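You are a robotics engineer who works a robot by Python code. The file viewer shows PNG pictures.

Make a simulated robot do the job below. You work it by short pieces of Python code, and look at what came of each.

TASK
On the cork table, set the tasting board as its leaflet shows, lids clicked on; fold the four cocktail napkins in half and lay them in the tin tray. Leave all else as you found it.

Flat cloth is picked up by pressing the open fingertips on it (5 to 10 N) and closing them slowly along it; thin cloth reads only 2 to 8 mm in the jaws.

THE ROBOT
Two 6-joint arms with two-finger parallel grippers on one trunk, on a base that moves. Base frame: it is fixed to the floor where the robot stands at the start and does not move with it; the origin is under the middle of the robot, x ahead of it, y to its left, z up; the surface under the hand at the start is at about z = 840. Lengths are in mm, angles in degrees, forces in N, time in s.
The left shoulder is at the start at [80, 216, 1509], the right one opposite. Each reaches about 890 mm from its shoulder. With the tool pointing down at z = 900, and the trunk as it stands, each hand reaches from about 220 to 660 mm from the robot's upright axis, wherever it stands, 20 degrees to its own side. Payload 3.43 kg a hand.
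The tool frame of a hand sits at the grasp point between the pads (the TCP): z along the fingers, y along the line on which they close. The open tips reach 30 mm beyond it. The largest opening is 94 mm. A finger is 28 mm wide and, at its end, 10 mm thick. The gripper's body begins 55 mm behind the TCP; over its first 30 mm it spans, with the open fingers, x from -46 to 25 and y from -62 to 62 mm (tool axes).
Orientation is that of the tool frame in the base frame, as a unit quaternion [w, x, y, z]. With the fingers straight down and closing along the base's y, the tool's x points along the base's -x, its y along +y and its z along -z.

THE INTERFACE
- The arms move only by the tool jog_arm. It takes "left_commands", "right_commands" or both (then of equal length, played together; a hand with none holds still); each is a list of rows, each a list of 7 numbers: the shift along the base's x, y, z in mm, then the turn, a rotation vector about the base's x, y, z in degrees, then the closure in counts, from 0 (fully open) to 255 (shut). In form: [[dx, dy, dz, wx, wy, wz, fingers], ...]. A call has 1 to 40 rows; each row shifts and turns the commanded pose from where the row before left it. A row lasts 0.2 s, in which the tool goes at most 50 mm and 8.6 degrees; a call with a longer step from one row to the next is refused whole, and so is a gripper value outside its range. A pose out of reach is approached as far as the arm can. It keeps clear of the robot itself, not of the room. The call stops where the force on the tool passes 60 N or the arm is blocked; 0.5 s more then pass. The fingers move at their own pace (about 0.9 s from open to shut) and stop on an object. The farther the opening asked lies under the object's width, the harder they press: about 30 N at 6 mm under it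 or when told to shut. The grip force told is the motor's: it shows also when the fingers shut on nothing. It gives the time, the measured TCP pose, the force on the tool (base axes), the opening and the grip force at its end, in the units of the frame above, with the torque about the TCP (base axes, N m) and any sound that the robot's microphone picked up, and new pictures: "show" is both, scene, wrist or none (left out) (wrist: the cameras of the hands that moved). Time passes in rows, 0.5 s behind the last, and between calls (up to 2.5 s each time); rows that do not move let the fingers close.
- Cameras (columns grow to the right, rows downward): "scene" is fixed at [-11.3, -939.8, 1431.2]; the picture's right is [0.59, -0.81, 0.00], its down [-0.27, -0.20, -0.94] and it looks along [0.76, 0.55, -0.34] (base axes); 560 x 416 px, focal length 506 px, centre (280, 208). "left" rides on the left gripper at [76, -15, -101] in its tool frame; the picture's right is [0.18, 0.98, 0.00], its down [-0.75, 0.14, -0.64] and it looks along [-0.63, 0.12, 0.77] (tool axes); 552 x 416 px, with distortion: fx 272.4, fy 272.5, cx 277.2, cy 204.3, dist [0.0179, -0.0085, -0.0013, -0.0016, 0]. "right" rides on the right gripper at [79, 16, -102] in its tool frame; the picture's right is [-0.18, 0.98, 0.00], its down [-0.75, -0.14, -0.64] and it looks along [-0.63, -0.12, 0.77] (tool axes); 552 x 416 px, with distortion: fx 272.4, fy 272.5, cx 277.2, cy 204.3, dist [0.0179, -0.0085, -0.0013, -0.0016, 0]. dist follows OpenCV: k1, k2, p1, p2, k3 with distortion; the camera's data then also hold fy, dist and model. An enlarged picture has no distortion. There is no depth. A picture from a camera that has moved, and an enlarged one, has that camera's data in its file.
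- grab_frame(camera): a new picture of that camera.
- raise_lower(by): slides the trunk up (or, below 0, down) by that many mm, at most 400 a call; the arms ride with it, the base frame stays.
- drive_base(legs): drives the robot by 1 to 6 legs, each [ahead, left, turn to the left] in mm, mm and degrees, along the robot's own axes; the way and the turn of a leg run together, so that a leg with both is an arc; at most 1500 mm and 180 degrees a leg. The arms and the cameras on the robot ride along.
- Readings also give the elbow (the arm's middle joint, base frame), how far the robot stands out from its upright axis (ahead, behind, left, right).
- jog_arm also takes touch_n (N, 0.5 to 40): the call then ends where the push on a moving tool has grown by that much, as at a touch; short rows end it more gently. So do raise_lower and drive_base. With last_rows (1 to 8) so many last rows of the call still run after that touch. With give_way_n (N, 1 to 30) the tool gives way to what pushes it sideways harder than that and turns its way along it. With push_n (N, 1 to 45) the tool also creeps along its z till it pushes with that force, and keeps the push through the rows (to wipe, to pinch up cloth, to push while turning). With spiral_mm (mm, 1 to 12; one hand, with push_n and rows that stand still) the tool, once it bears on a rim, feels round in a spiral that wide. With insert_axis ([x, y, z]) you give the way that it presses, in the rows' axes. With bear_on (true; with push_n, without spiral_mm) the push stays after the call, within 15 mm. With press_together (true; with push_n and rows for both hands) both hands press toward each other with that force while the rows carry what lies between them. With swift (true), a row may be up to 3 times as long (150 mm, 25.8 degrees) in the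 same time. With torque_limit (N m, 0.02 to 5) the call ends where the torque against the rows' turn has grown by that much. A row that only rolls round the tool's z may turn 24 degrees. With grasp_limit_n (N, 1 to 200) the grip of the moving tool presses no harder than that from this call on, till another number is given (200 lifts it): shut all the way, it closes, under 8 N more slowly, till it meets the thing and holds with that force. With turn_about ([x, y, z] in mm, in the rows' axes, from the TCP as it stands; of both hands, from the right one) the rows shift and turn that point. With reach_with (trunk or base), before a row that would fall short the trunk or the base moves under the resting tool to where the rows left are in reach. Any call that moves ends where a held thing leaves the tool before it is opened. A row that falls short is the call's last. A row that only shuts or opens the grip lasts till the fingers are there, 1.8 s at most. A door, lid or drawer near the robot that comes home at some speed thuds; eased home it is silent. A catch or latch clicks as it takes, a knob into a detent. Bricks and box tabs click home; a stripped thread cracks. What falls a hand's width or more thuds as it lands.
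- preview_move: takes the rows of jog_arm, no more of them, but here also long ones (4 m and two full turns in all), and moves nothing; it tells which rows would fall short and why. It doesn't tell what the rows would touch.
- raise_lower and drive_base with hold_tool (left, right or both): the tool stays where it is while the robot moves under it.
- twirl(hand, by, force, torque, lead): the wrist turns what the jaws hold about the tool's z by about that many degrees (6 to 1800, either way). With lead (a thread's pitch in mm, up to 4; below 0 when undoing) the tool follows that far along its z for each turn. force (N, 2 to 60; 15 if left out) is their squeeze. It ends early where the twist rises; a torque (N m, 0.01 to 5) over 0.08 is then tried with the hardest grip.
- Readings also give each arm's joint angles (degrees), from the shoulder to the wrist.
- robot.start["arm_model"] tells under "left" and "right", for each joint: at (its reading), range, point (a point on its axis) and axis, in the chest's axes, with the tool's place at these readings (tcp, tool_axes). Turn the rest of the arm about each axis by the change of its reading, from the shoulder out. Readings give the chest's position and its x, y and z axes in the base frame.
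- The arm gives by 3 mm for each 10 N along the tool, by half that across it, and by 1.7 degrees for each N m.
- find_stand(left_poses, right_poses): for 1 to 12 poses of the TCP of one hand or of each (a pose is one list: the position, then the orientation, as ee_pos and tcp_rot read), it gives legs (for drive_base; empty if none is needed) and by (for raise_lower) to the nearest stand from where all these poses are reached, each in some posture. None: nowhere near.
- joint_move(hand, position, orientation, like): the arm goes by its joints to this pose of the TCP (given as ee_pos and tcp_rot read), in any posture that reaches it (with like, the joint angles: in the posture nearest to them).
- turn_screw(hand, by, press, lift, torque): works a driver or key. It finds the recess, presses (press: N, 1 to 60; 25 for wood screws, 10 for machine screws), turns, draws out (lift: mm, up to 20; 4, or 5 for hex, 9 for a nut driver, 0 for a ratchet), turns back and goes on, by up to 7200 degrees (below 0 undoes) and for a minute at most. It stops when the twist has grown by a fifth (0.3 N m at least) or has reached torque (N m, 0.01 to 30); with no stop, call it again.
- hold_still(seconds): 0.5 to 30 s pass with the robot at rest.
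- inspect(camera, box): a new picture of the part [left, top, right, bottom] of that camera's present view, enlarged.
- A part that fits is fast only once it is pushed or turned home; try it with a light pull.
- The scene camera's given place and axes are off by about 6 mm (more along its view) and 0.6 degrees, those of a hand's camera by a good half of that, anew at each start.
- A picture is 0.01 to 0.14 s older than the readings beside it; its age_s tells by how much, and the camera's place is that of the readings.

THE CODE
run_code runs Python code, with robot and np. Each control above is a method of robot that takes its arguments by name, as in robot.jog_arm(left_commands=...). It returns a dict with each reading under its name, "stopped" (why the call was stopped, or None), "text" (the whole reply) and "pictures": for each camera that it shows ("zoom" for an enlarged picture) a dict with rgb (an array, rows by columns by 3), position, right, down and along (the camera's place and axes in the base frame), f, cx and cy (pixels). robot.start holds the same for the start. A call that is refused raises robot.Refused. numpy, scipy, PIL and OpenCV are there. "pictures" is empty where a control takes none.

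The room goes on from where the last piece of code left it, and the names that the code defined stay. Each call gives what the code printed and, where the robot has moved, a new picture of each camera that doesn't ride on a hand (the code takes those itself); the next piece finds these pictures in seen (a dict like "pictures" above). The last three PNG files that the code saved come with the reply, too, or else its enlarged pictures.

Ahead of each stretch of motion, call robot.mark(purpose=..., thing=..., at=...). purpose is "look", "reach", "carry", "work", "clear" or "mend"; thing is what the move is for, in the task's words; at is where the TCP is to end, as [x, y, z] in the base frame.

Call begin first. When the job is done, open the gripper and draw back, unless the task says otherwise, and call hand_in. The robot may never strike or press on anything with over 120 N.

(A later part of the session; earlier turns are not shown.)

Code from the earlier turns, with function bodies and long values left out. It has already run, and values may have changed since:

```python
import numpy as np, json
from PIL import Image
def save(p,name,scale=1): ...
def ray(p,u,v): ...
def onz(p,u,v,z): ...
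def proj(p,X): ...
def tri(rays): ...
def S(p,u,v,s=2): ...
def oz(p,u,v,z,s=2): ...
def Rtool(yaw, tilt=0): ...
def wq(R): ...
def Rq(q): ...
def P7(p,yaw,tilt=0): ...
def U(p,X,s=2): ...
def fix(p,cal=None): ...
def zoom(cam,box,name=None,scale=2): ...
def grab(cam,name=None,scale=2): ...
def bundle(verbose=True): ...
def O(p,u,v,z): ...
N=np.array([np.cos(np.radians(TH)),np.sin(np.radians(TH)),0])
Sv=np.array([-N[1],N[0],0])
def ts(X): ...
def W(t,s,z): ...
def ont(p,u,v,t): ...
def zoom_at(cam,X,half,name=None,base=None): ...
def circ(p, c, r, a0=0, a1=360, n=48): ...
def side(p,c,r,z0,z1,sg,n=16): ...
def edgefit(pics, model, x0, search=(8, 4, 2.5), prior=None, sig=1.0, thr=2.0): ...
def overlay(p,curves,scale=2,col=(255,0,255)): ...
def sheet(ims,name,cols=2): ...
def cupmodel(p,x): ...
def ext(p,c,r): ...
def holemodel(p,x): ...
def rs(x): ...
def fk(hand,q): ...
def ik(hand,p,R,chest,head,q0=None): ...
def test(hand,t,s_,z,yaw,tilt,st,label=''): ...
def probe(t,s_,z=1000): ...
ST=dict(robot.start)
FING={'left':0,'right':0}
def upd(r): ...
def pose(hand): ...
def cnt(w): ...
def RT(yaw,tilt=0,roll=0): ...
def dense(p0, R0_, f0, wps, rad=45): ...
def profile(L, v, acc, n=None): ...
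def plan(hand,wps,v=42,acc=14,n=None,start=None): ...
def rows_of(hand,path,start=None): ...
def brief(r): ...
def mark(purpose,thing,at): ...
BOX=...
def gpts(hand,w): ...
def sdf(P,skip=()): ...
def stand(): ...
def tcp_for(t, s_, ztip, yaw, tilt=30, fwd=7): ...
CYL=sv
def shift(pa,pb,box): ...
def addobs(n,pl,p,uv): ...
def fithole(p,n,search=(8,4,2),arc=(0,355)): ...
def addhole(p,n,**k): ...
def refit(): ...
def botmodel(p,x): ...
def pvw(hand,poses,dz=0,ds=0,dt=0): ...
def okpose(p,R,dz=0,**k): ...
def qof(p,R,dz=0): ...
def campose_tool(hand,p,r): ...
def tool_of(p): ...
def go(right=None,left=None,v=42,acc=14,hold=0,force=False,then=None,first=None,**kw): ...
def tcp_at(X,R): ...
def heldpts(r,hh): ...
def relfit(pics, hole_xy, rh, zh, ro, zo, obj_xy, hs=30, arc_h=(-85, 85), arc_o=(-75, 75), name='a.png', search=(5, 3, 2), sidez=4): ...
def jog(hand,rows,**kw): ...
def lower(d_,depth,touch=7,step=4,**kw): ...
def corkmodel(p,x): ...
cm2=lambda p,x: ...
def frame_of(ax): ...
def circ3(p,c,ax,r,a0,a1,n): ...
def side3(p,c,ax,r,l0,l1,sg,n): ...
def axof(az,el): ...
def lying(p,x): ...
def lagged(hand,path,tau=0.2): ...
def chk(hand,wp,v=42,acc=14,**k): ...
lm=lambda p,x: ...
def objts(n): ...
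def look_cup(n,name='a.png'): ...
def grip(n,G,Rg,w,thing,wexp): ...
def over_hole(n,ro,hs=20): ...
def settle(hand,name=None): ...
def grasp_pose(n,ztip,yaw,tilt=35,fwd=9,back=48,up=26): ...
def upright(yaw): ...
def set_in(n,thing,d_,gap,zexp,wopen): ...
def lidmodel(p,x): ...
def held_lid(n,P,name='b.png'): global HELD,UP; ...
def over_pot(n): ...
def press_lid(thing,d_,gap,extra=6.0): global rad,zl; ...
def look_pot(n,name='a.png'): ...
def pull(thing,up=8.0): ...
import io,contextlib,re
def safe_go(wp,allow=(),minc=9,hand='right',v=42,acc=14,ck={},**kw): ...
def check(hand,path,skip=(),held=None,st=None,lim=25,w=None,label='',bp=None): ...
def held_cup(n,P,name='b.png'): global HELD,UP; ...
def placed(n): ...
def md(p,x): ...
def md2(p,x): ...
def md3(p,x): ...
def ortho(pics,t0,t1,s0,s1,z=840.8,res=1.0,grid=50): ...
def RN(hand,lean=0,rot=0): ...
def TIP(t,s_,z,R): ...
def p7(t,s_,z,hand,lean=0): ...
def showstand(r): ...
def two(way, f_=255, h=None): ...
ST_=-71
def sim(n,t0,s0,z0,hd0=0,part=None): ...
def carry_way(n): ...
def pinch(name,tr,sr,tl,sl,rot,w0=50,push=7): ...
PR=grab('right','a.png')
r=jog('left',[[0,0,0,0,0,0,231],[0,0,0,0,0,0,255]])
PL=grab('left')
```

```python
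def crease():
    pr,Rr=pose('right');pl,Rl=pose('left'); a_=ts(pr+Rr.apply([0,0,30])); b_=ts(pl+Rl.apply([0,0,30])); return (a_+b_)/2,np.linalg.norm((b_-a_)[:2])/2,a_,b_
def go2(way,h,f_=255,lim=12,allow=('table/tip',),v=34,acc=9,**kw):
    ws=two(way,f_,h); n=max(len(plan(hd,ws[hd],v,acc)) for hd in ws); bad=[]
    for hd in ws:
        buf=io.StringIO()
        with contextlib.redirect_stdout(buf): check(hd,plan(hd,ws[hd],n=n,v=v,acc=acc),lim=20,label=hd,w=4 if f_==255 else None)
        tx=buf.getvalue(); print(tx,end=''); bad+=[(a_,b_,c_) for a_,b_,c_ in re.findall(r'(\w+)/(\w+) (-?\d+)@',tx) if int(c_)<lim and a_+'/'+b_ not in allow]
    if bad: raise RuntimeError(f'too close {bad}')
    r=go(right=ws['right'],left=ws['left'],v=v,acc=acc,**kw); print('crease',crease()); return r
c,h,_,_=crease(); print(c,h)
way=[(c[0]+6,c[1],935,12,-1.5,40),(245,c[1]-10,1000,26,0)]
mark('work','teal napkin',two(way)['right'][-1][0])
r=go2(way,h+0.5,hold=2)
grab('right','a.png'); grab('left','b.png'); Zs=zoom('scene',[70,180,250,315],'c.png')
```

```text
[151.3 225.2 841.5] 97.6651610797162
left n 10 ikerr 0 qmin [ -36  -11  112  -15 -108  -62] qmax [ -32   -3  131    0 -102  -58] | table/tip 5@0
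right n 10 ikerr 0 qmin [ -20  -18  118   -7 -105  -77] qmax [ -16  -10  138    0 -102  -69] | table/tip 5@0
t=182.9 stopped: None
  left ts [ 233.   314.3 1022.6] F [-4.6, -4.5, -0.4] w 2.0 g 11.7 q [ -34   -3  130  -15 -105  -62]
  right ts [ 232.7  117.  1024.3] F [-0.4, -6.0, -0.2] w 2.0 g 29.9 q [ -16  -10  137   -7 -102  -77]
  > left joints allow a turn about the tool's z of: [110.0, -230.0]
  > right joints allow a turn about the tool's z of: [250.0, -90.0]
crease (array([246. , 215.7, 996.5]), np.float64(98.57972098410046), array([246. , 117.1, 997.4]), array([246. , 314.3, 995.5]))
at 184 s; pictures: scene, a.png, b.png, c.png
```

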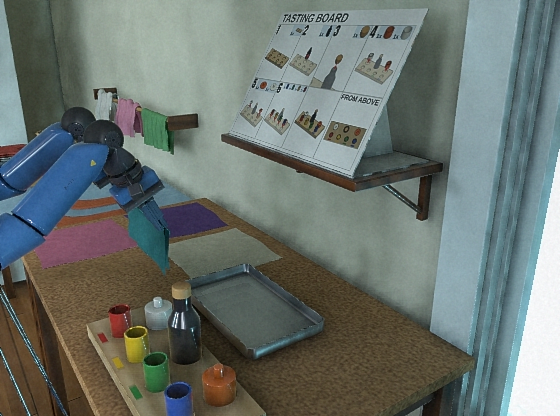

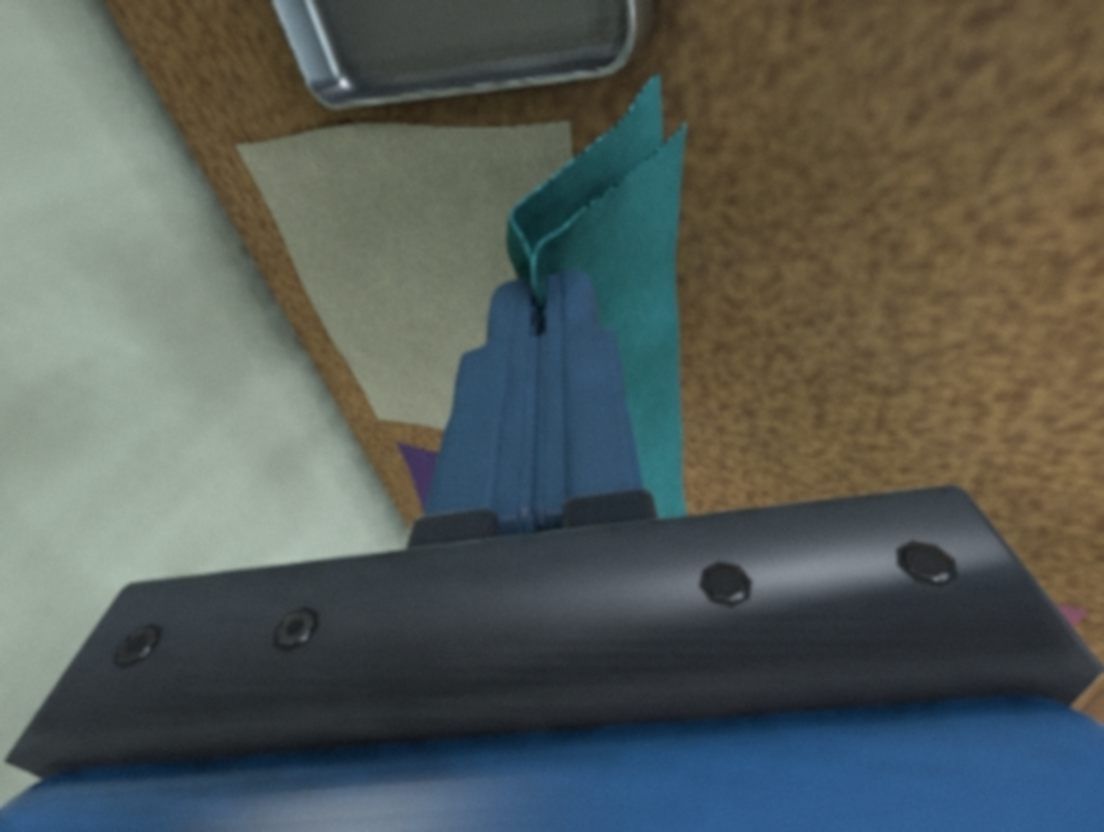

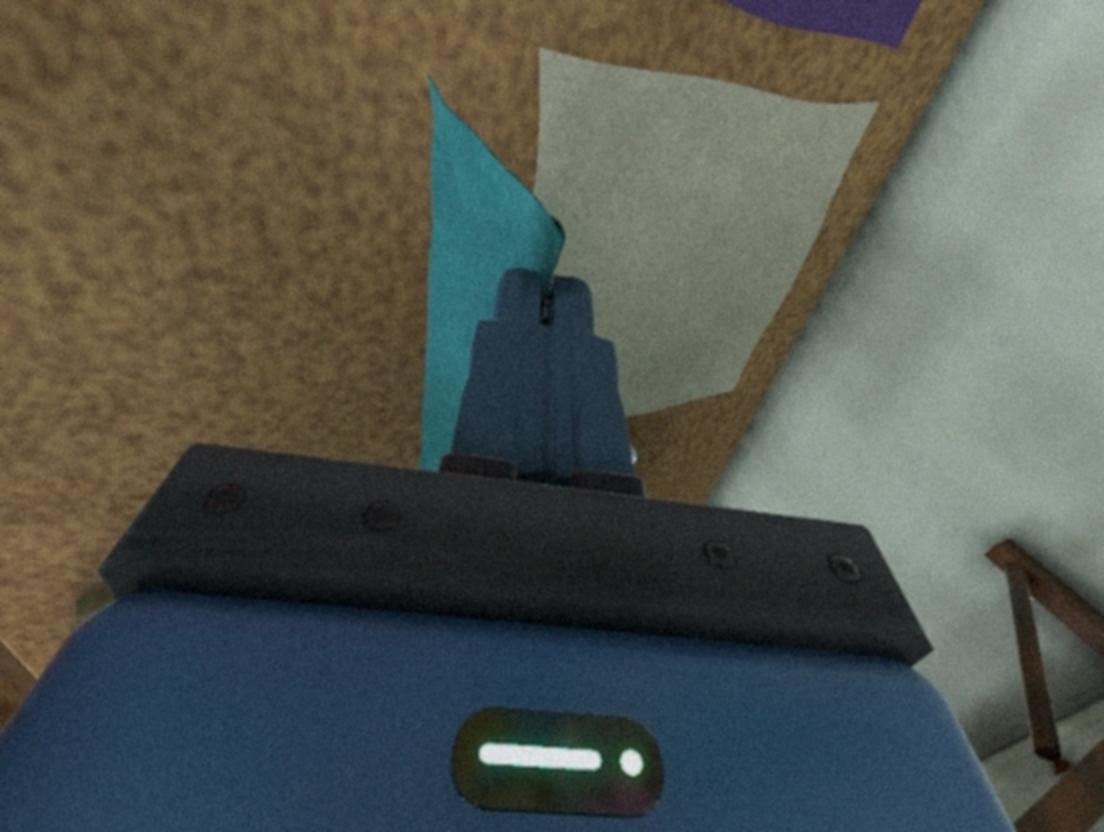

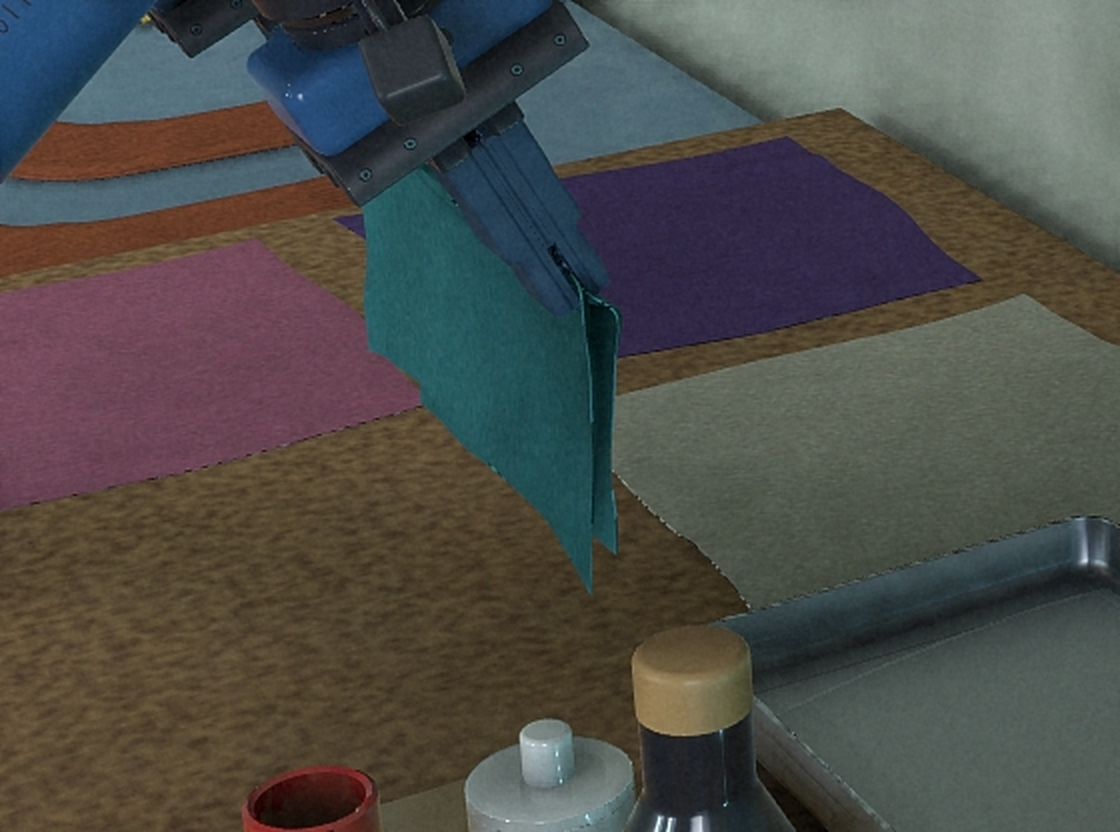

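```python
Zs_=fix(Zs); PRf=fix(grab('right'))
for nm,a_,b_ in(('near',(688,123),(592,596)),('far',(659,73),(617,554))): X,e_=tri([ray(PRf,*S(PRf,*a_)),ray(Zs_,*S(Zs_,*b_))]); print(nm,ts(X),e_)
h=98.3
way=[(370,120,1003,29,0,70),(416,ST_,1000,30,0,28),(417,ST_,966,29,0)]
mark('carry','teal napkin',two([(310,ST_,851,20)],h=h)['right'][0][0])
r=go2(way,h,hold=1)
grab('right','a.png'); grab('left','b.png'); Zs=zoom('scene',[170,235,340,375],'c.png')
```

```text
near [239.3  99.7 883.2] [1.7074635125396498, 1.7074635125395936]
far [241.3  78.  909. ] [1.2137556628680735, 1.2137556628679684]
left n 16 ikerr 0 qmin [ -49   -2   49  -22 -105  -62] qmax [-35  46 129 -15 -75 -40] | shelf/body 20@12
right n 16 ikerr 0 qmin [ -15  -10   95   -7 -102 -116] qmax [ 29  19 137  14 -88 -77] | shelf/body 20@12
t=187.5 stopped: None
  left ts [402.9  26.9 992.1] F [-4.5, -4.1, -1.5] w 2.0 g 11.2 q [-49  46  48 -22 -75 -40]
  right ts [ 402.7 -170.1  992.3] F [0.7, -6.3, 1.1] w 2.0 g 30.1 q [  29   19   95   13  -88 -116]
  > left joints allow a turn about the tool's z of: [130.0, -210.0]
  > right joints allow a turn about the tool's z of: [280.0, -50.0]
crease (array([417.4, -71.5, 966. ]), np.float64(98.50144736440991), array([ 417.2, -170. ,  966. ]), array([417.6,  27. , 965.9]))
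at 188 s; pictures: scene, a.png, b.png, c.png
```

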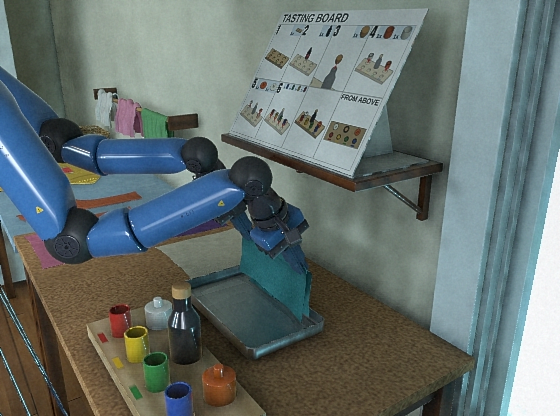

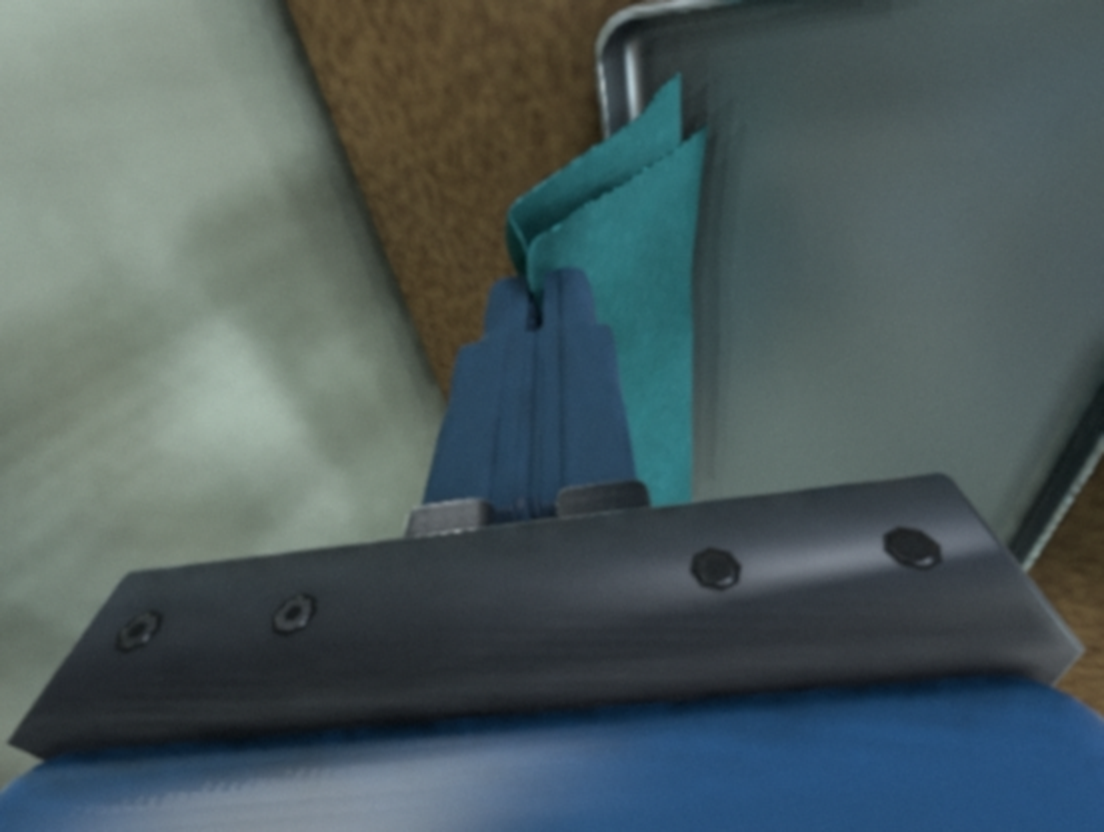

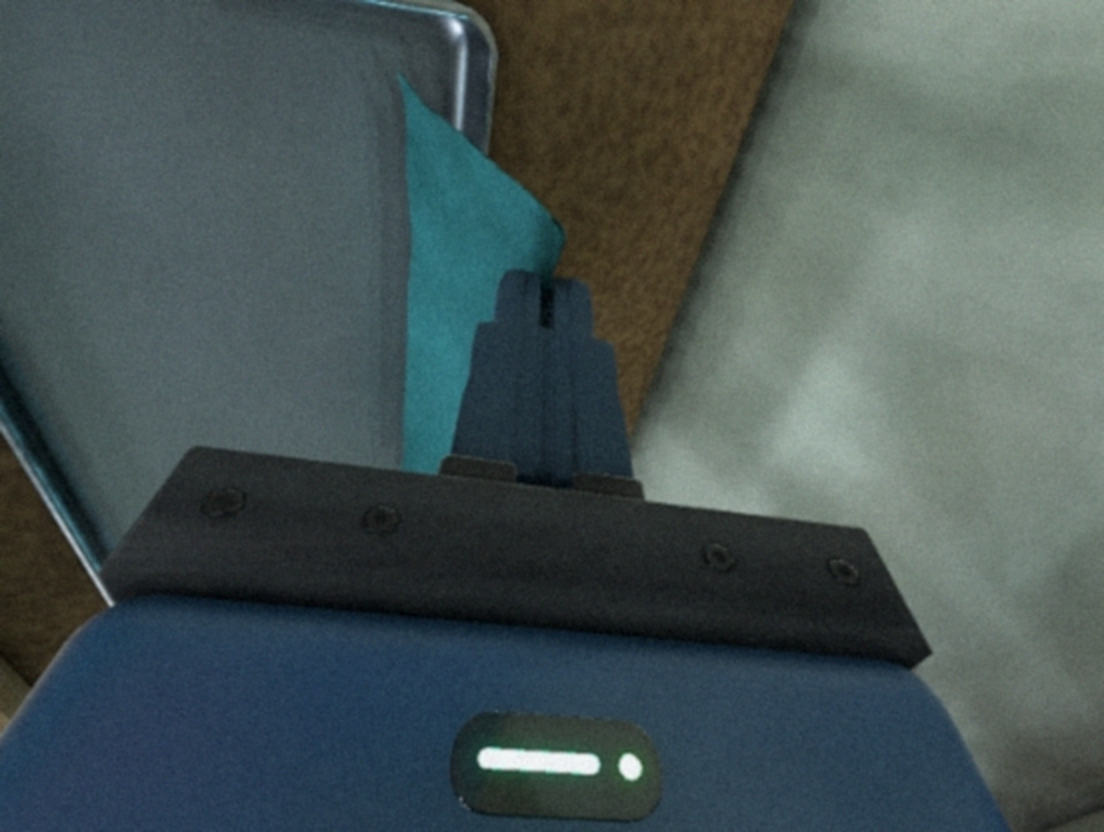

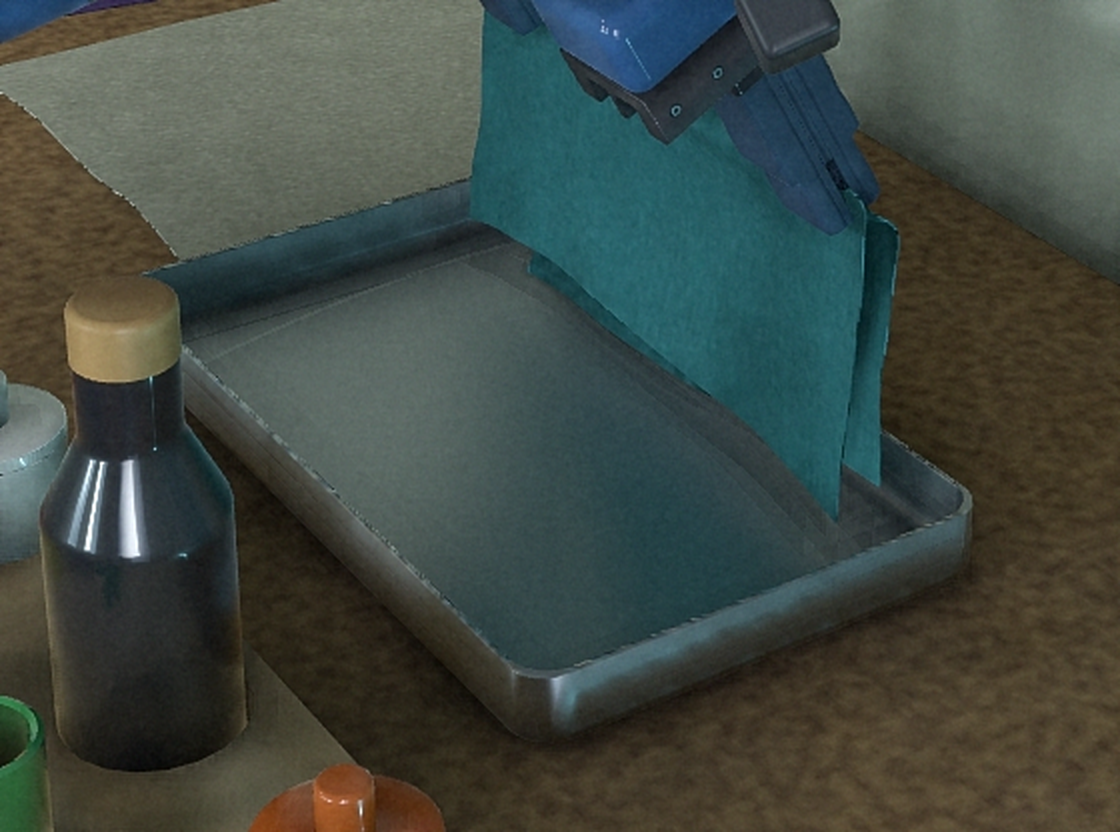

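```python
way=[(402,ST_,946,27,0,20),(360,ST_,906,24,0,25),(312,ST_,852,20,0)]
mark('carry','teal napkin',two(way,h=h)['right'][-1][0])
r=go2(way,h,v=20,acc=7,hold=1,allow=('table/tip',))
grab('right','a.png'); grab('left','b.png'); Zs=zoom('scene',[170,235,340,375],'c.png')
```

```text
left n 11 ikerr 0 qmin [-54  37  47 -22 -76 -39] qmax [-49  46  50 -17 -73 -33] | table/tip 8@10, trayN/finger 17@10
right n 11 ikerr 0 qmin [  29    6   94   11  -88 -123] qmax [  34   18   96   13  -84 -116] | table/tip 8@10, bottle/forearm 16@10, trayN/finger 17@10, bottle/body 19@10
t=190.2 stopped: None
  left ts [301.3  27.  880.1] F [-4.0, -4.2, -1.0] w 2.0 g 11.4 q [-54  37  48 -17 -73 -33]
  right ts [ 302.  -169.5  879.8] F [-0.4, -5.0, 1.5] w 2.0 g 30.3 q [  34    6   94   11  -84 -123]
  > left joints allow a turn about the tool's z of: [140.0, -200.0]
  > right joints allow a turn about the tool's z of: [290.0, -50.0]
crease (array([311.9, -71.2, 851.8]), np.float64(98.22852731552678), array([ 312.3, -169.5,  851.6]), array([311.6,  27. , 851.9]))
at 190 s; pictures: scene, a.png, b.png, c.png
```

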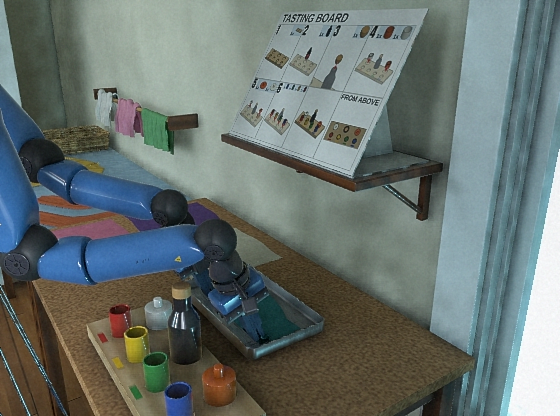

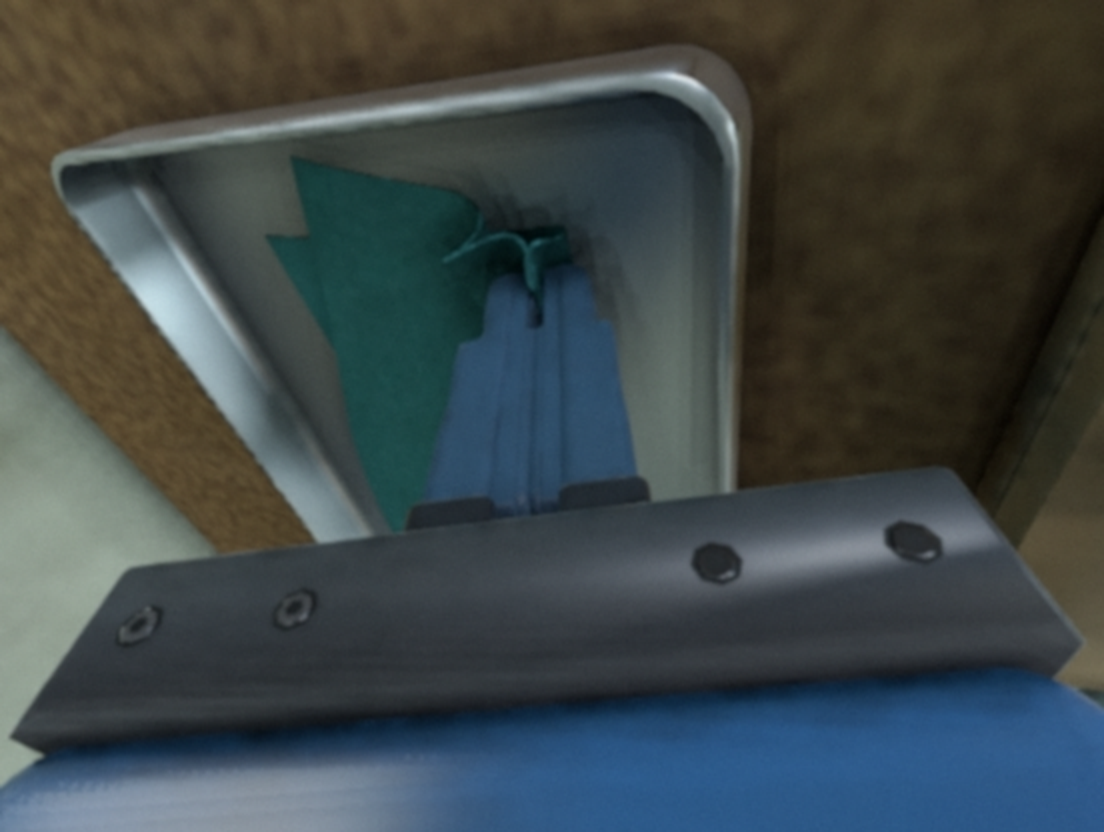

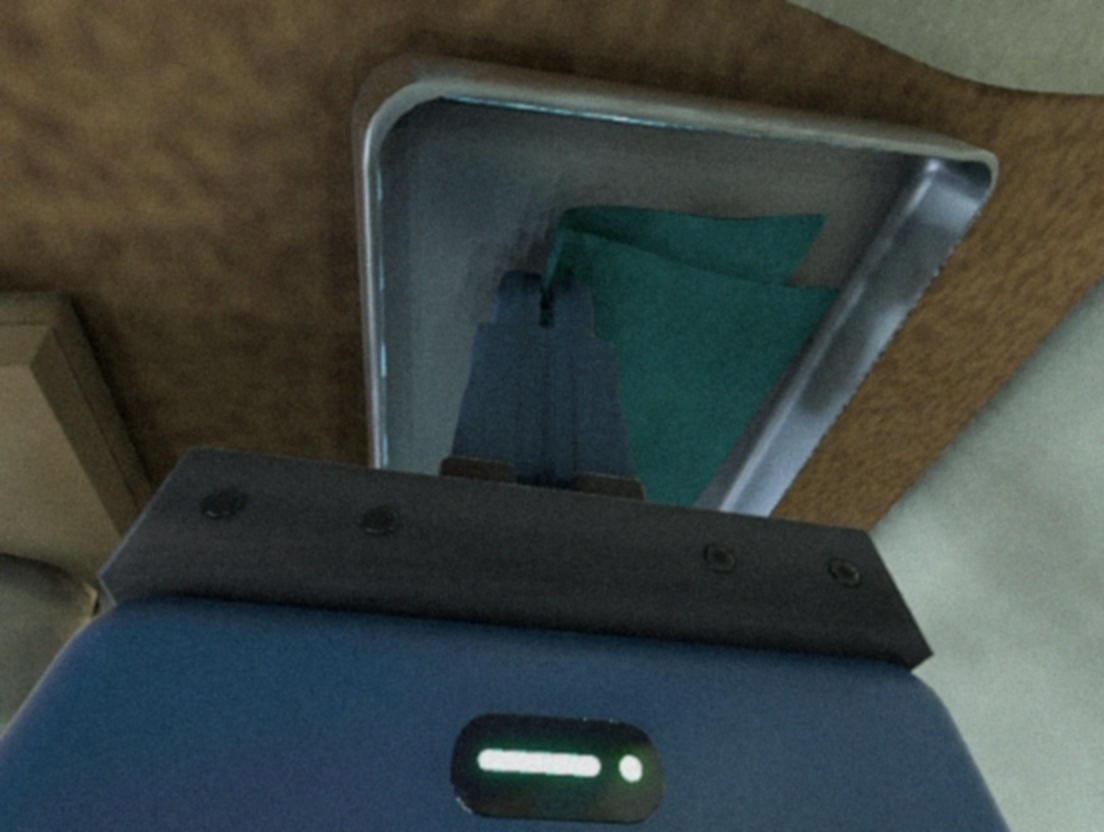

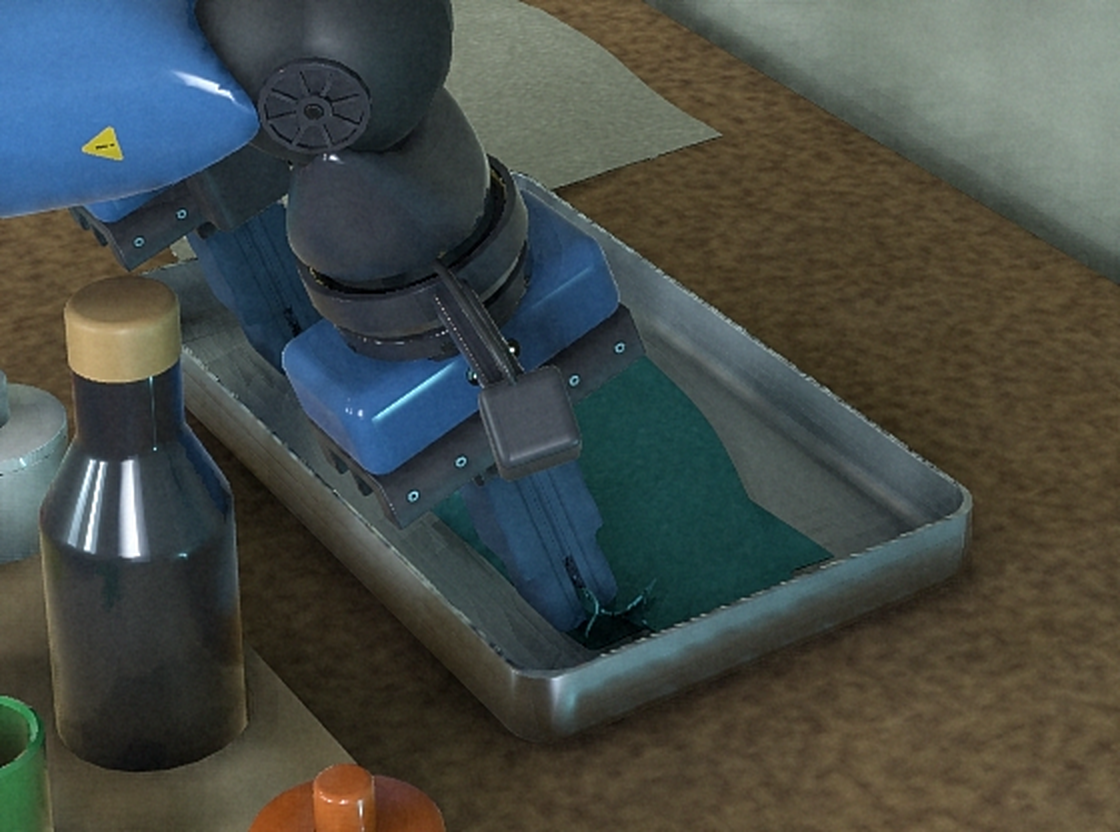

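```python
print(ST.keys() if hasattr(ST,'keys') else ST)
print(pose('right'), pose('left'), FING)
```

```text
dict_keys(['stopped', 'text', 'time_s', 'left_ee_pos', 'left_tcp_rot', 'left_force', 'left_torque', 'left_gripper_width', 'left_finger_force', 'left_joint angles', 'left_elbow', 'right_ee_pos', 'right_tcp_rot', 'right_force', 'right_torque', 'right_gripper_width', 'right_finger_force', 'right_joint angles', 'right_elbow', 'trunk travel left (down, up)', 'robot x, y, heading', 'stands out', 'chest position', 'chest axes', 'pictures', 'arm_model', 'left hand out of reach, approached as far as the arm can', "left joints allow a turn about the tool's z of", "right joints allow a turn about the tool's z of", 'left_mean force', 'right_mean force', 'stopped in row 6 (right hand)', 'heard'])
(array([ 635.5, -405.6,  879.8]), Rotation.from_matrix(array([[-0.3, -0.9,  0.3],
                            [-0.9,  0.3, -0.1],
                            [ 0. , -0.3, -0.9]]))) (array([ 700.6, -220.2,  880.1]), Rotation.from_matrix(array([[ 0.3,  0.9,  0.3],
                            [ 0.9, -0.3, -0.1],
                            [-0. ,  0.3, -0.9]]))) {'left': 255.0, 'right': 255.0}
at 190 s; pictures: none, as the robot has not moved
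```

```python
pl=grab('left'); pr=grab('right'); ps=grab('scene')
ims=[Image.fromarray(p['rgb']).resize((828,624),Image.LANCZOS) for p in (pl,pr)]
sheet(ims,'a.png')
z=zoom_at('scene',W(350,-71,860),60,'b.png',base=ps)
o1=ortho([pl],250,470,-240,110,z=846,res=0.5); o2=ortho([pr],250,470,-240,110,z=846,res=0.5)
sheet([o1,o2],'c.png')
print(crease())
```

```text
(array([311.9, -71.2, 851.8]), np.float64(98.22852731552678), array([ 312.3, -169.5,  851.6]), array([311.6,  27. , 851.9]))
at 190 s; pictures: a.png, b.png, c.png
```

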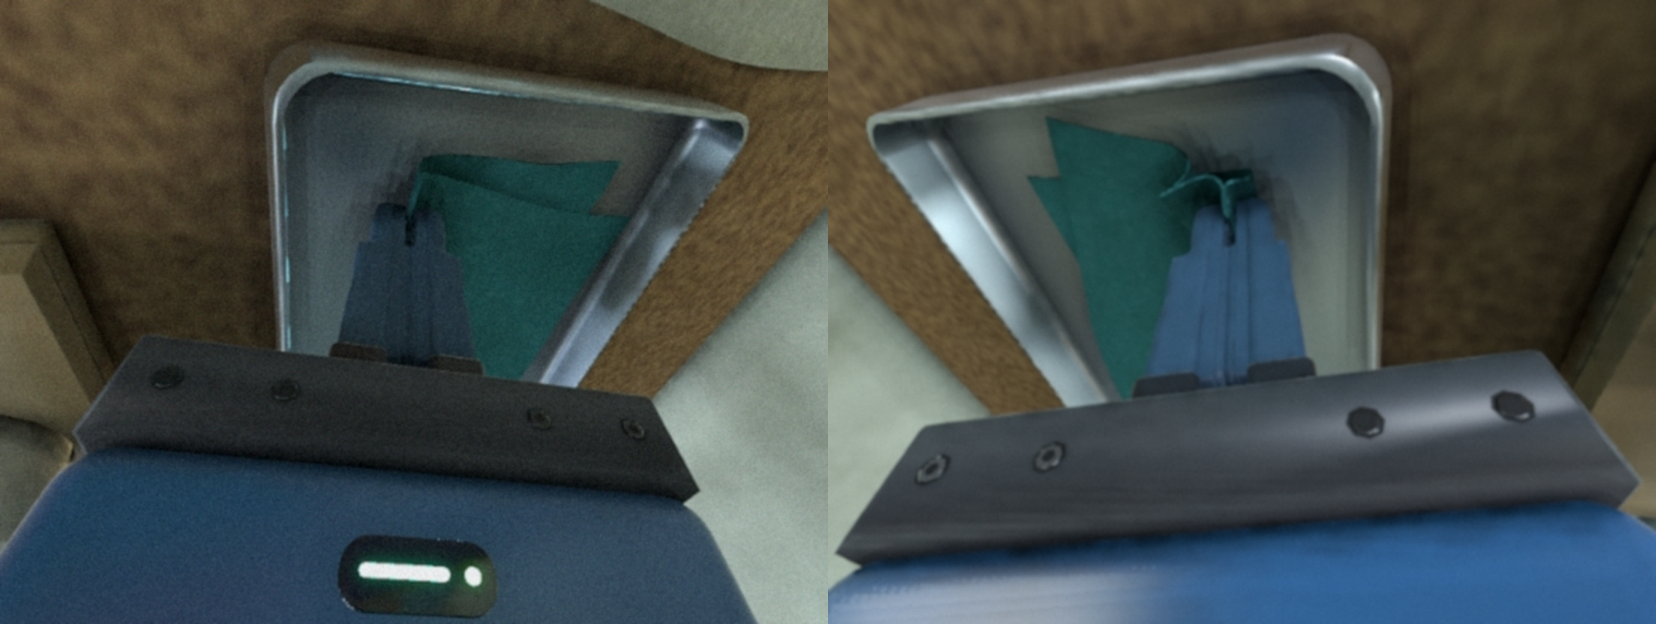

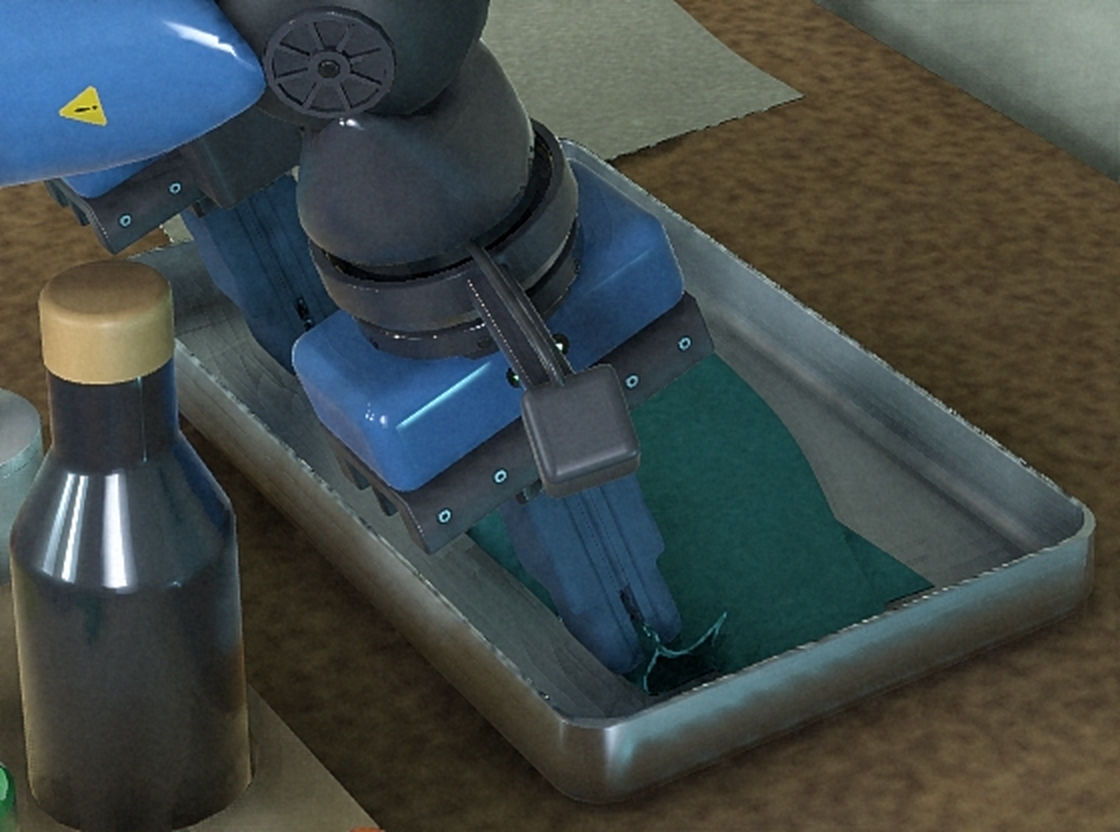

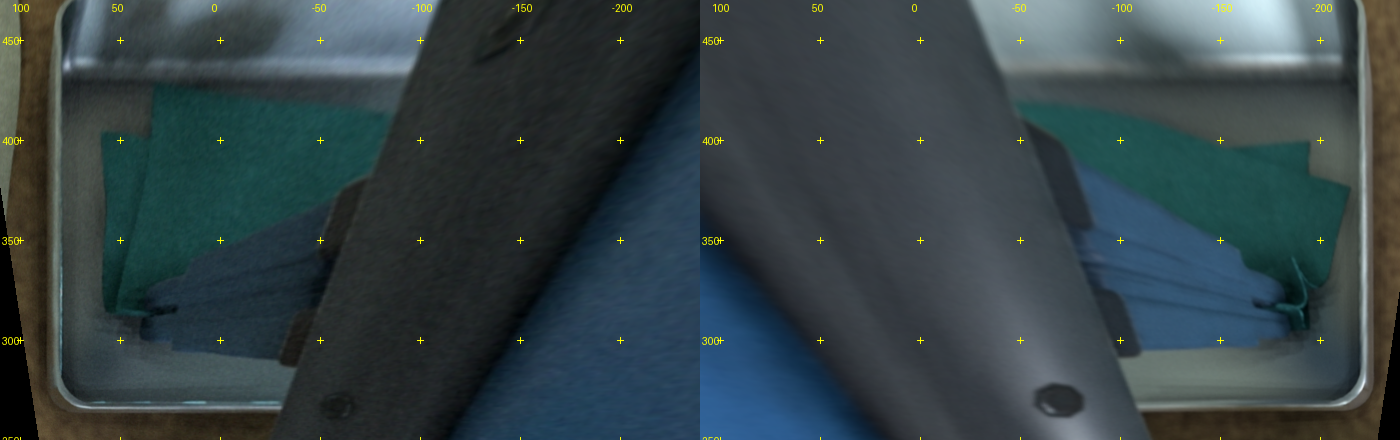

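```python
print(CYL); print(BOX)
def P1(hd,t,s_,z,ln,rot=0,f_=255,cr=20):
    R=RN(hd,ln,rot); return (TIP(t,s_,z,R),R,f_,cr)
wr=[P1('right',292,-168.5,860,7,-4)]; wl=[P1('left',308,27,856,10,-4)]
for hd,w in (('right',wr),('left',wl)):
    check(hd,plan(hd,w,15,6),lim=25,label=hd,w=4)
print(ts(wr[0][0]+wr[0][1].apply([0,0,30])), wr[0][1].apply([1,0,0])@N, wr[0][1].apply([1,0,0])@Sv)
```

```text
{'bottle': [(np.float64(167.38262399452486), np.float64(-169.4698950510207), 28.2, 852, 937), (np.float64(167.38262399452486), np.float64(-169.4698950510207), 22, 937, 950), (np.float64(167.38262399452486), np.float64(-169.4698950510207), 16, 950, 1005)], 'orange': [(np.float64(167.12792323017874), np.float64(-295.0768526124221), 26, 854, 904), (np.float64(167.12792323017874), np.float64(-295.0768526124221), 8, 904, 921)], 'white': [(np.float64(166.5743890364799), np.float64(-44.759582106778005), 26, 854, 904), (np.float64(166.5743890364799), np.float64(-44.759582106778005), 8, 904, 921)], 'green': [(np.float64(94.72012998392341), np.float64(-215.2051910417287), 20, 854, 915)], 'yellow': [(np.float64(94.43822525198101), np.float64(-125.26870292639364), 20, 854, 915)], 'red': [(np.float64(94.11721931196297), np.float64(-35.27972262647989), 20, 854, 915)], 'blue': [(np.float64(94.95059744416261), np.float64(-305.56712609112685), 20, 854, 915)]}
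{'table': (0, 626, -440, 657, 810, 840), 'board': (48, 208, -378, 38, 840, 866.5), 'shelf': (405, 650, -325, 150, 1163, 1192), 'leaflet': (420, 650, -315, 140, 1192, 1500), 'wall': (632, 700, -1500, 1500, 0, 2000), 'bracket': (590, 640, -315, -285, 1065, 1170), 'bracket2': (590, 640, 80, 115, 1065, 1170), 'trayN': (263, 269, -226, 84, 841, 869), 'trayF': (440, 446, -226, 84, 841, 869), 'trayL': (263, 446, 78, 84, 841, 869), 'trayR': (263, 446, -226, -220, 841, 869)}
right n 8 ikerr 0 qmin [  31    6   92    4  -97 -123] qmax [  34   10   94   11  -84 -116] | trayN/finger 8@5, table/tip 8@0, trayN/tip 9@7, bottle/forearm 17@0, bottle/body 19@0, table/finger 25@0
left n 7 ikerr 0 qmin [-54  37  40 -16 -76 -41] qmax [-51  43  47  -8 -73 -33] | table/tip 8@0, trayN/finger 16@0, trayN/tip 23@6, table/finger 25@0
[ 292.  -168.5  860. ] -0.06923651956680044 -0.9975640502598243
at 190 s; pictures: none, as the robot has not moved
```

```python
mark('work','teal napkin',wr[0][0])
r=go(right=wr,left=wl,v=12,acc=5); print(crease())
def views(z=846,tag=''):
    pl=grab('left'); pr=grab('right')
    sheet([Image.fromarray(p['rgb']).resize((828,624),Image.LANCZOS) for p in (pl,pr)],'a.png')
    sheet([ortho([p],250,470,-240,110,z=z,res=0.5) for p in (pl,pr)],'c.png')
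    return pl,pr
pl,pr=views(); z=zoom_at('scene',W(350,-71,860),60,'b.png')
```

```text
t=192.1 stopped: None
  left ts [303.3  27.  886.1] F [-4.0, -3.7, -0.4] w 2.0 g 11.7 q [-51  43  40  -8 -76 -41]
  right ts [ 288.8 -168.   889.8] F [0.1, -5.5, -0.6] w 2.0 g 30.0 q [  31   10   92    4  -97 -116]
  > left joints allow a turn about the tool's z of: [130.0, -210.0]
  > right joints allow a turn about the tool's z of: [280.0, -50.0]
(array([300.4, -70.5, 858.3]), np.float64(97.82755946845242), array([ 292.4, -168. ,  860. ]), array([308.5,  27. , 856.5]))
at 192 s; pictures: scene, a.png, c.png, b.png
```

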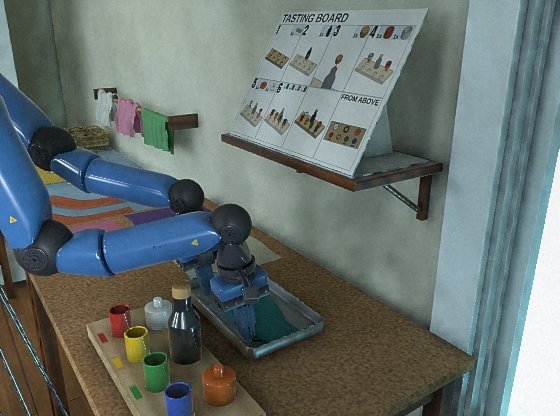

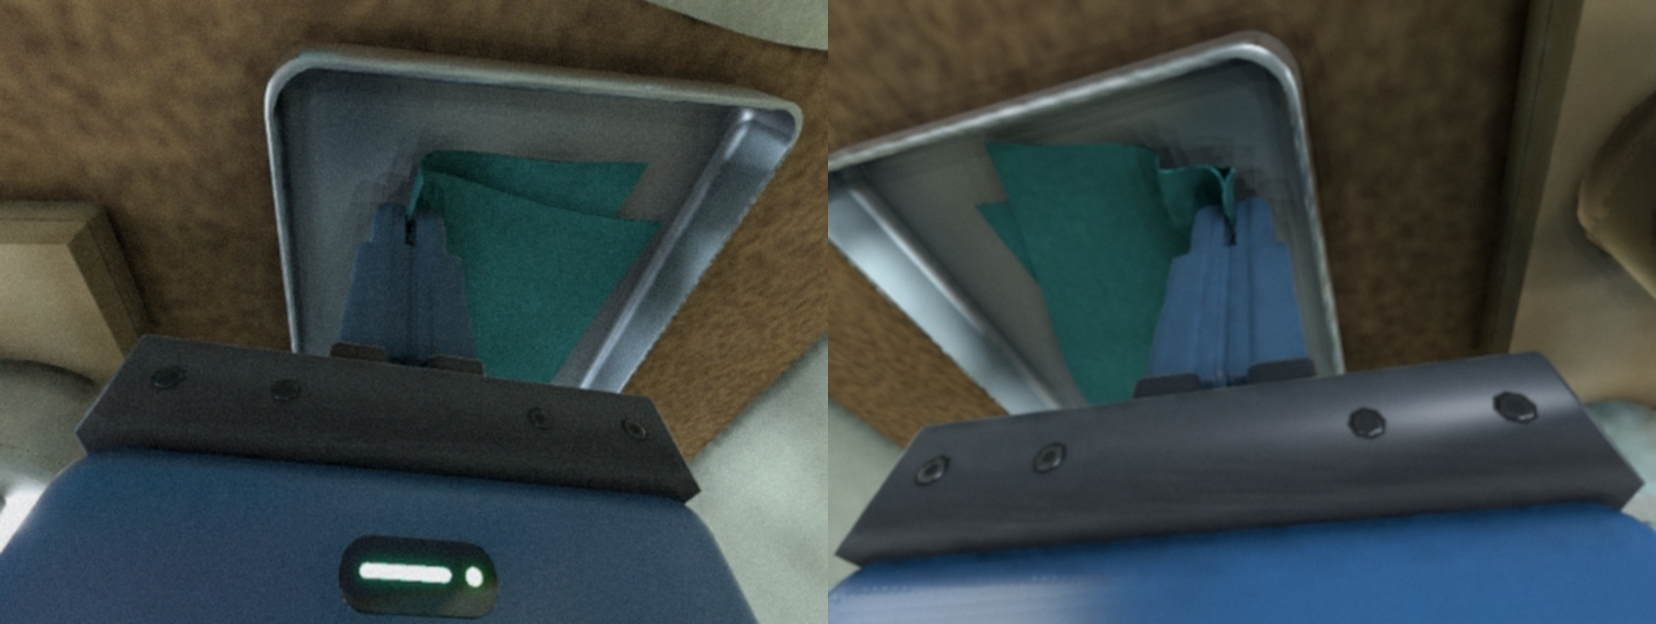

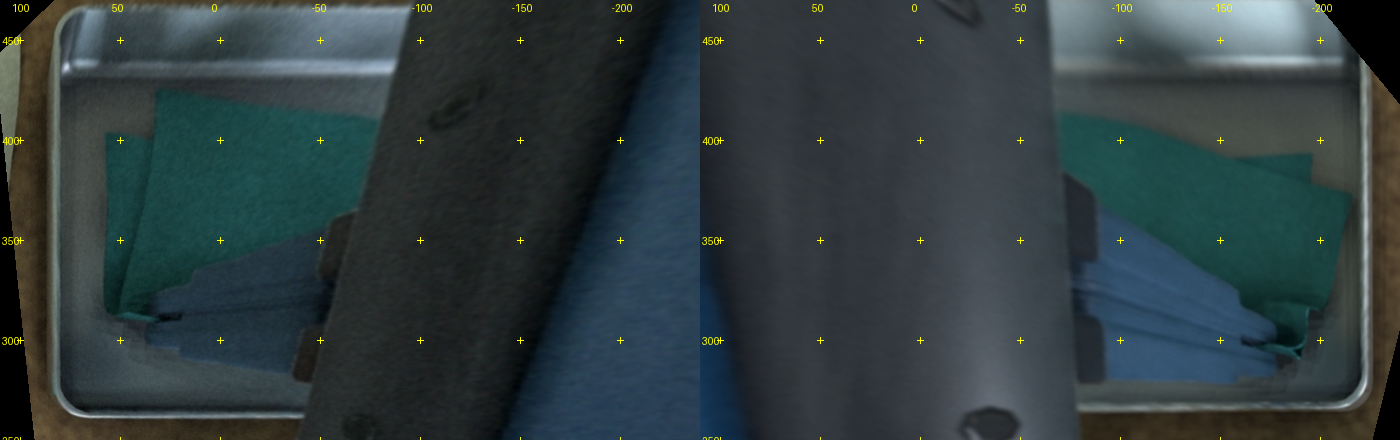

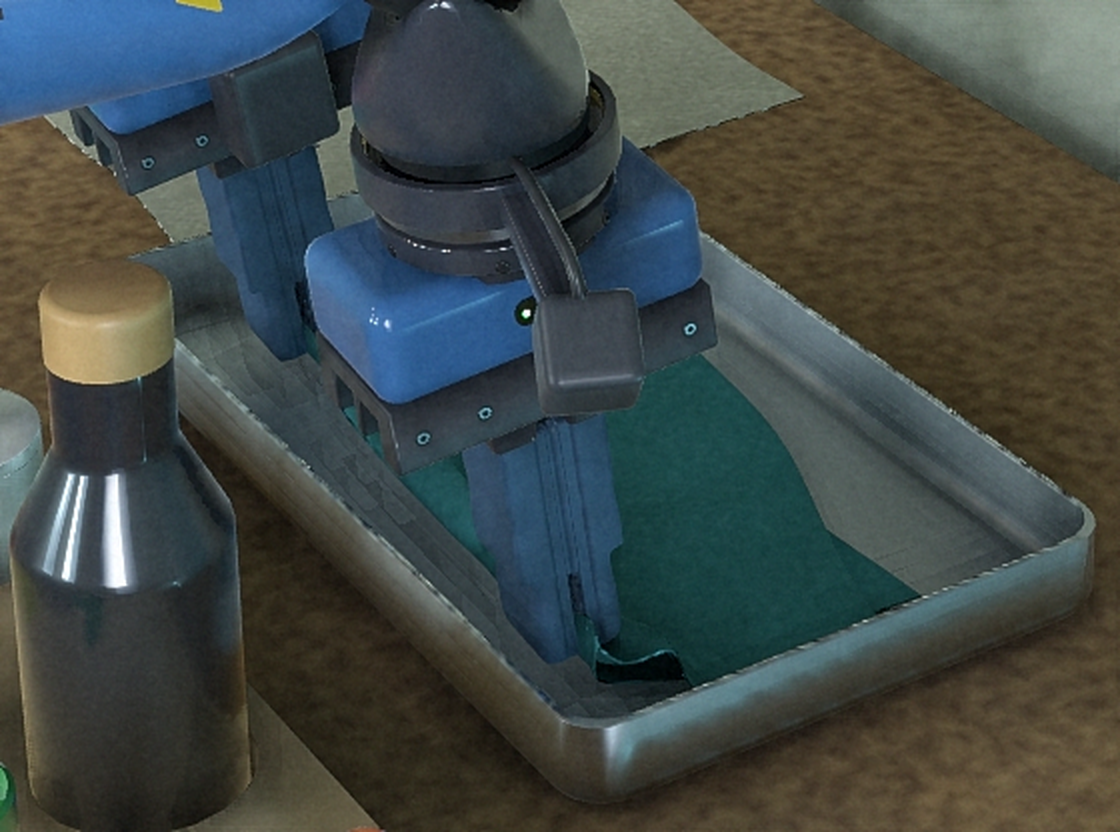

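```python
f20=cnt(20)
wr=[P1('right',299,-168,868,7,-3,f20,8),P1('right',312,-168,900,10,0,f20,20),P1('right',345,-168,915,14,0,f20)]
wl=[P1('left',308,27,868,10,-3,f20,8),P1('left',314,27,900,12,0,f20,20),P1('left',345,27,915,14,0,f20)]
for hd,w in (('right',wr),('left',wl)): check(hd,plan(hd,w,25,8),lim=25,label=hd,w=20)
mark('clear','teal napkin',wr[-1][0])
d=N*4
r=upd(robot.jog_arm(right_commands=[[*map(float,d),0,0,0,round(cnt(11))],[0,0,0,0,0,0,round(f20)]],left_commands=[[0,0,0,0,0,0,round(cnt(11))],[0,0,0,0,0,0,round(f20)]])); FING['left']=FING['right']=round(f20); brief(r)
r=go(right=wr,left=wl,v=25,acc=8); print(crease())
pl,pr=views(); z=zoom_at('scene',W(350,-71,860),60,'b.png')
```

```text
right n 7 ikerr 0 qmin [  30   11   92    4 -100 -119] qmax [  31   15   96    7  -97 -116] | trayN/tip 4@0, trayN/finger 10@0, table/tip 20@0
left n 7 ikerr 0 qmin [-51  41  41 -11 -84 -41] qmax [-50  44  51  -8 -77 -39] | trayN/finger 11@0, table/tip 16@0, trayN/tip 17@0
t=192.8 stopped: None
  left ts [303.6  26.8 885.8] F [-4.0, -3.9, -0.9] w 20.1 g 0.1 q [-51  43  40  -8 -76 -41]
  right ts [ 291.9 -167.9  889.9] F [-1.3, -4.1, -0.3] w 20.1 g 0.1 q [  31   11   92    4  -97 -116]
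  > left joints allow a turn about the tool's z of: [130.0, -210.0]
  > right joints allow a turn about the tool's z of: [280.0, -50.0]
t=194.6 stopped: None
  left ts [337.5  27.  944.3] F [-4.2, -3.4, -1.7] w 20.1 g 0.0 q [-50  44  48 -10 -82 -40]
  right ts [ 337.9 -168.   944.2] F [-1.2, -5.6, 0.2] w 20.1 g 0.1 q [  30   15   95    7  -98 -118]
  > left joints allow a turn about the tool's z of: [130.0, -210.0]
  > right joints allow a turn about the tool's z of: [290.0, -50.0]
(array([345. , -70.5, 915.1]), np.float64(97.448648147386), array([ 345.2, -167.9,  915.1]), array([344.7,  27. , 915.2]))
at 195 s; pictures: scene, a.png, c.png, b.png
```

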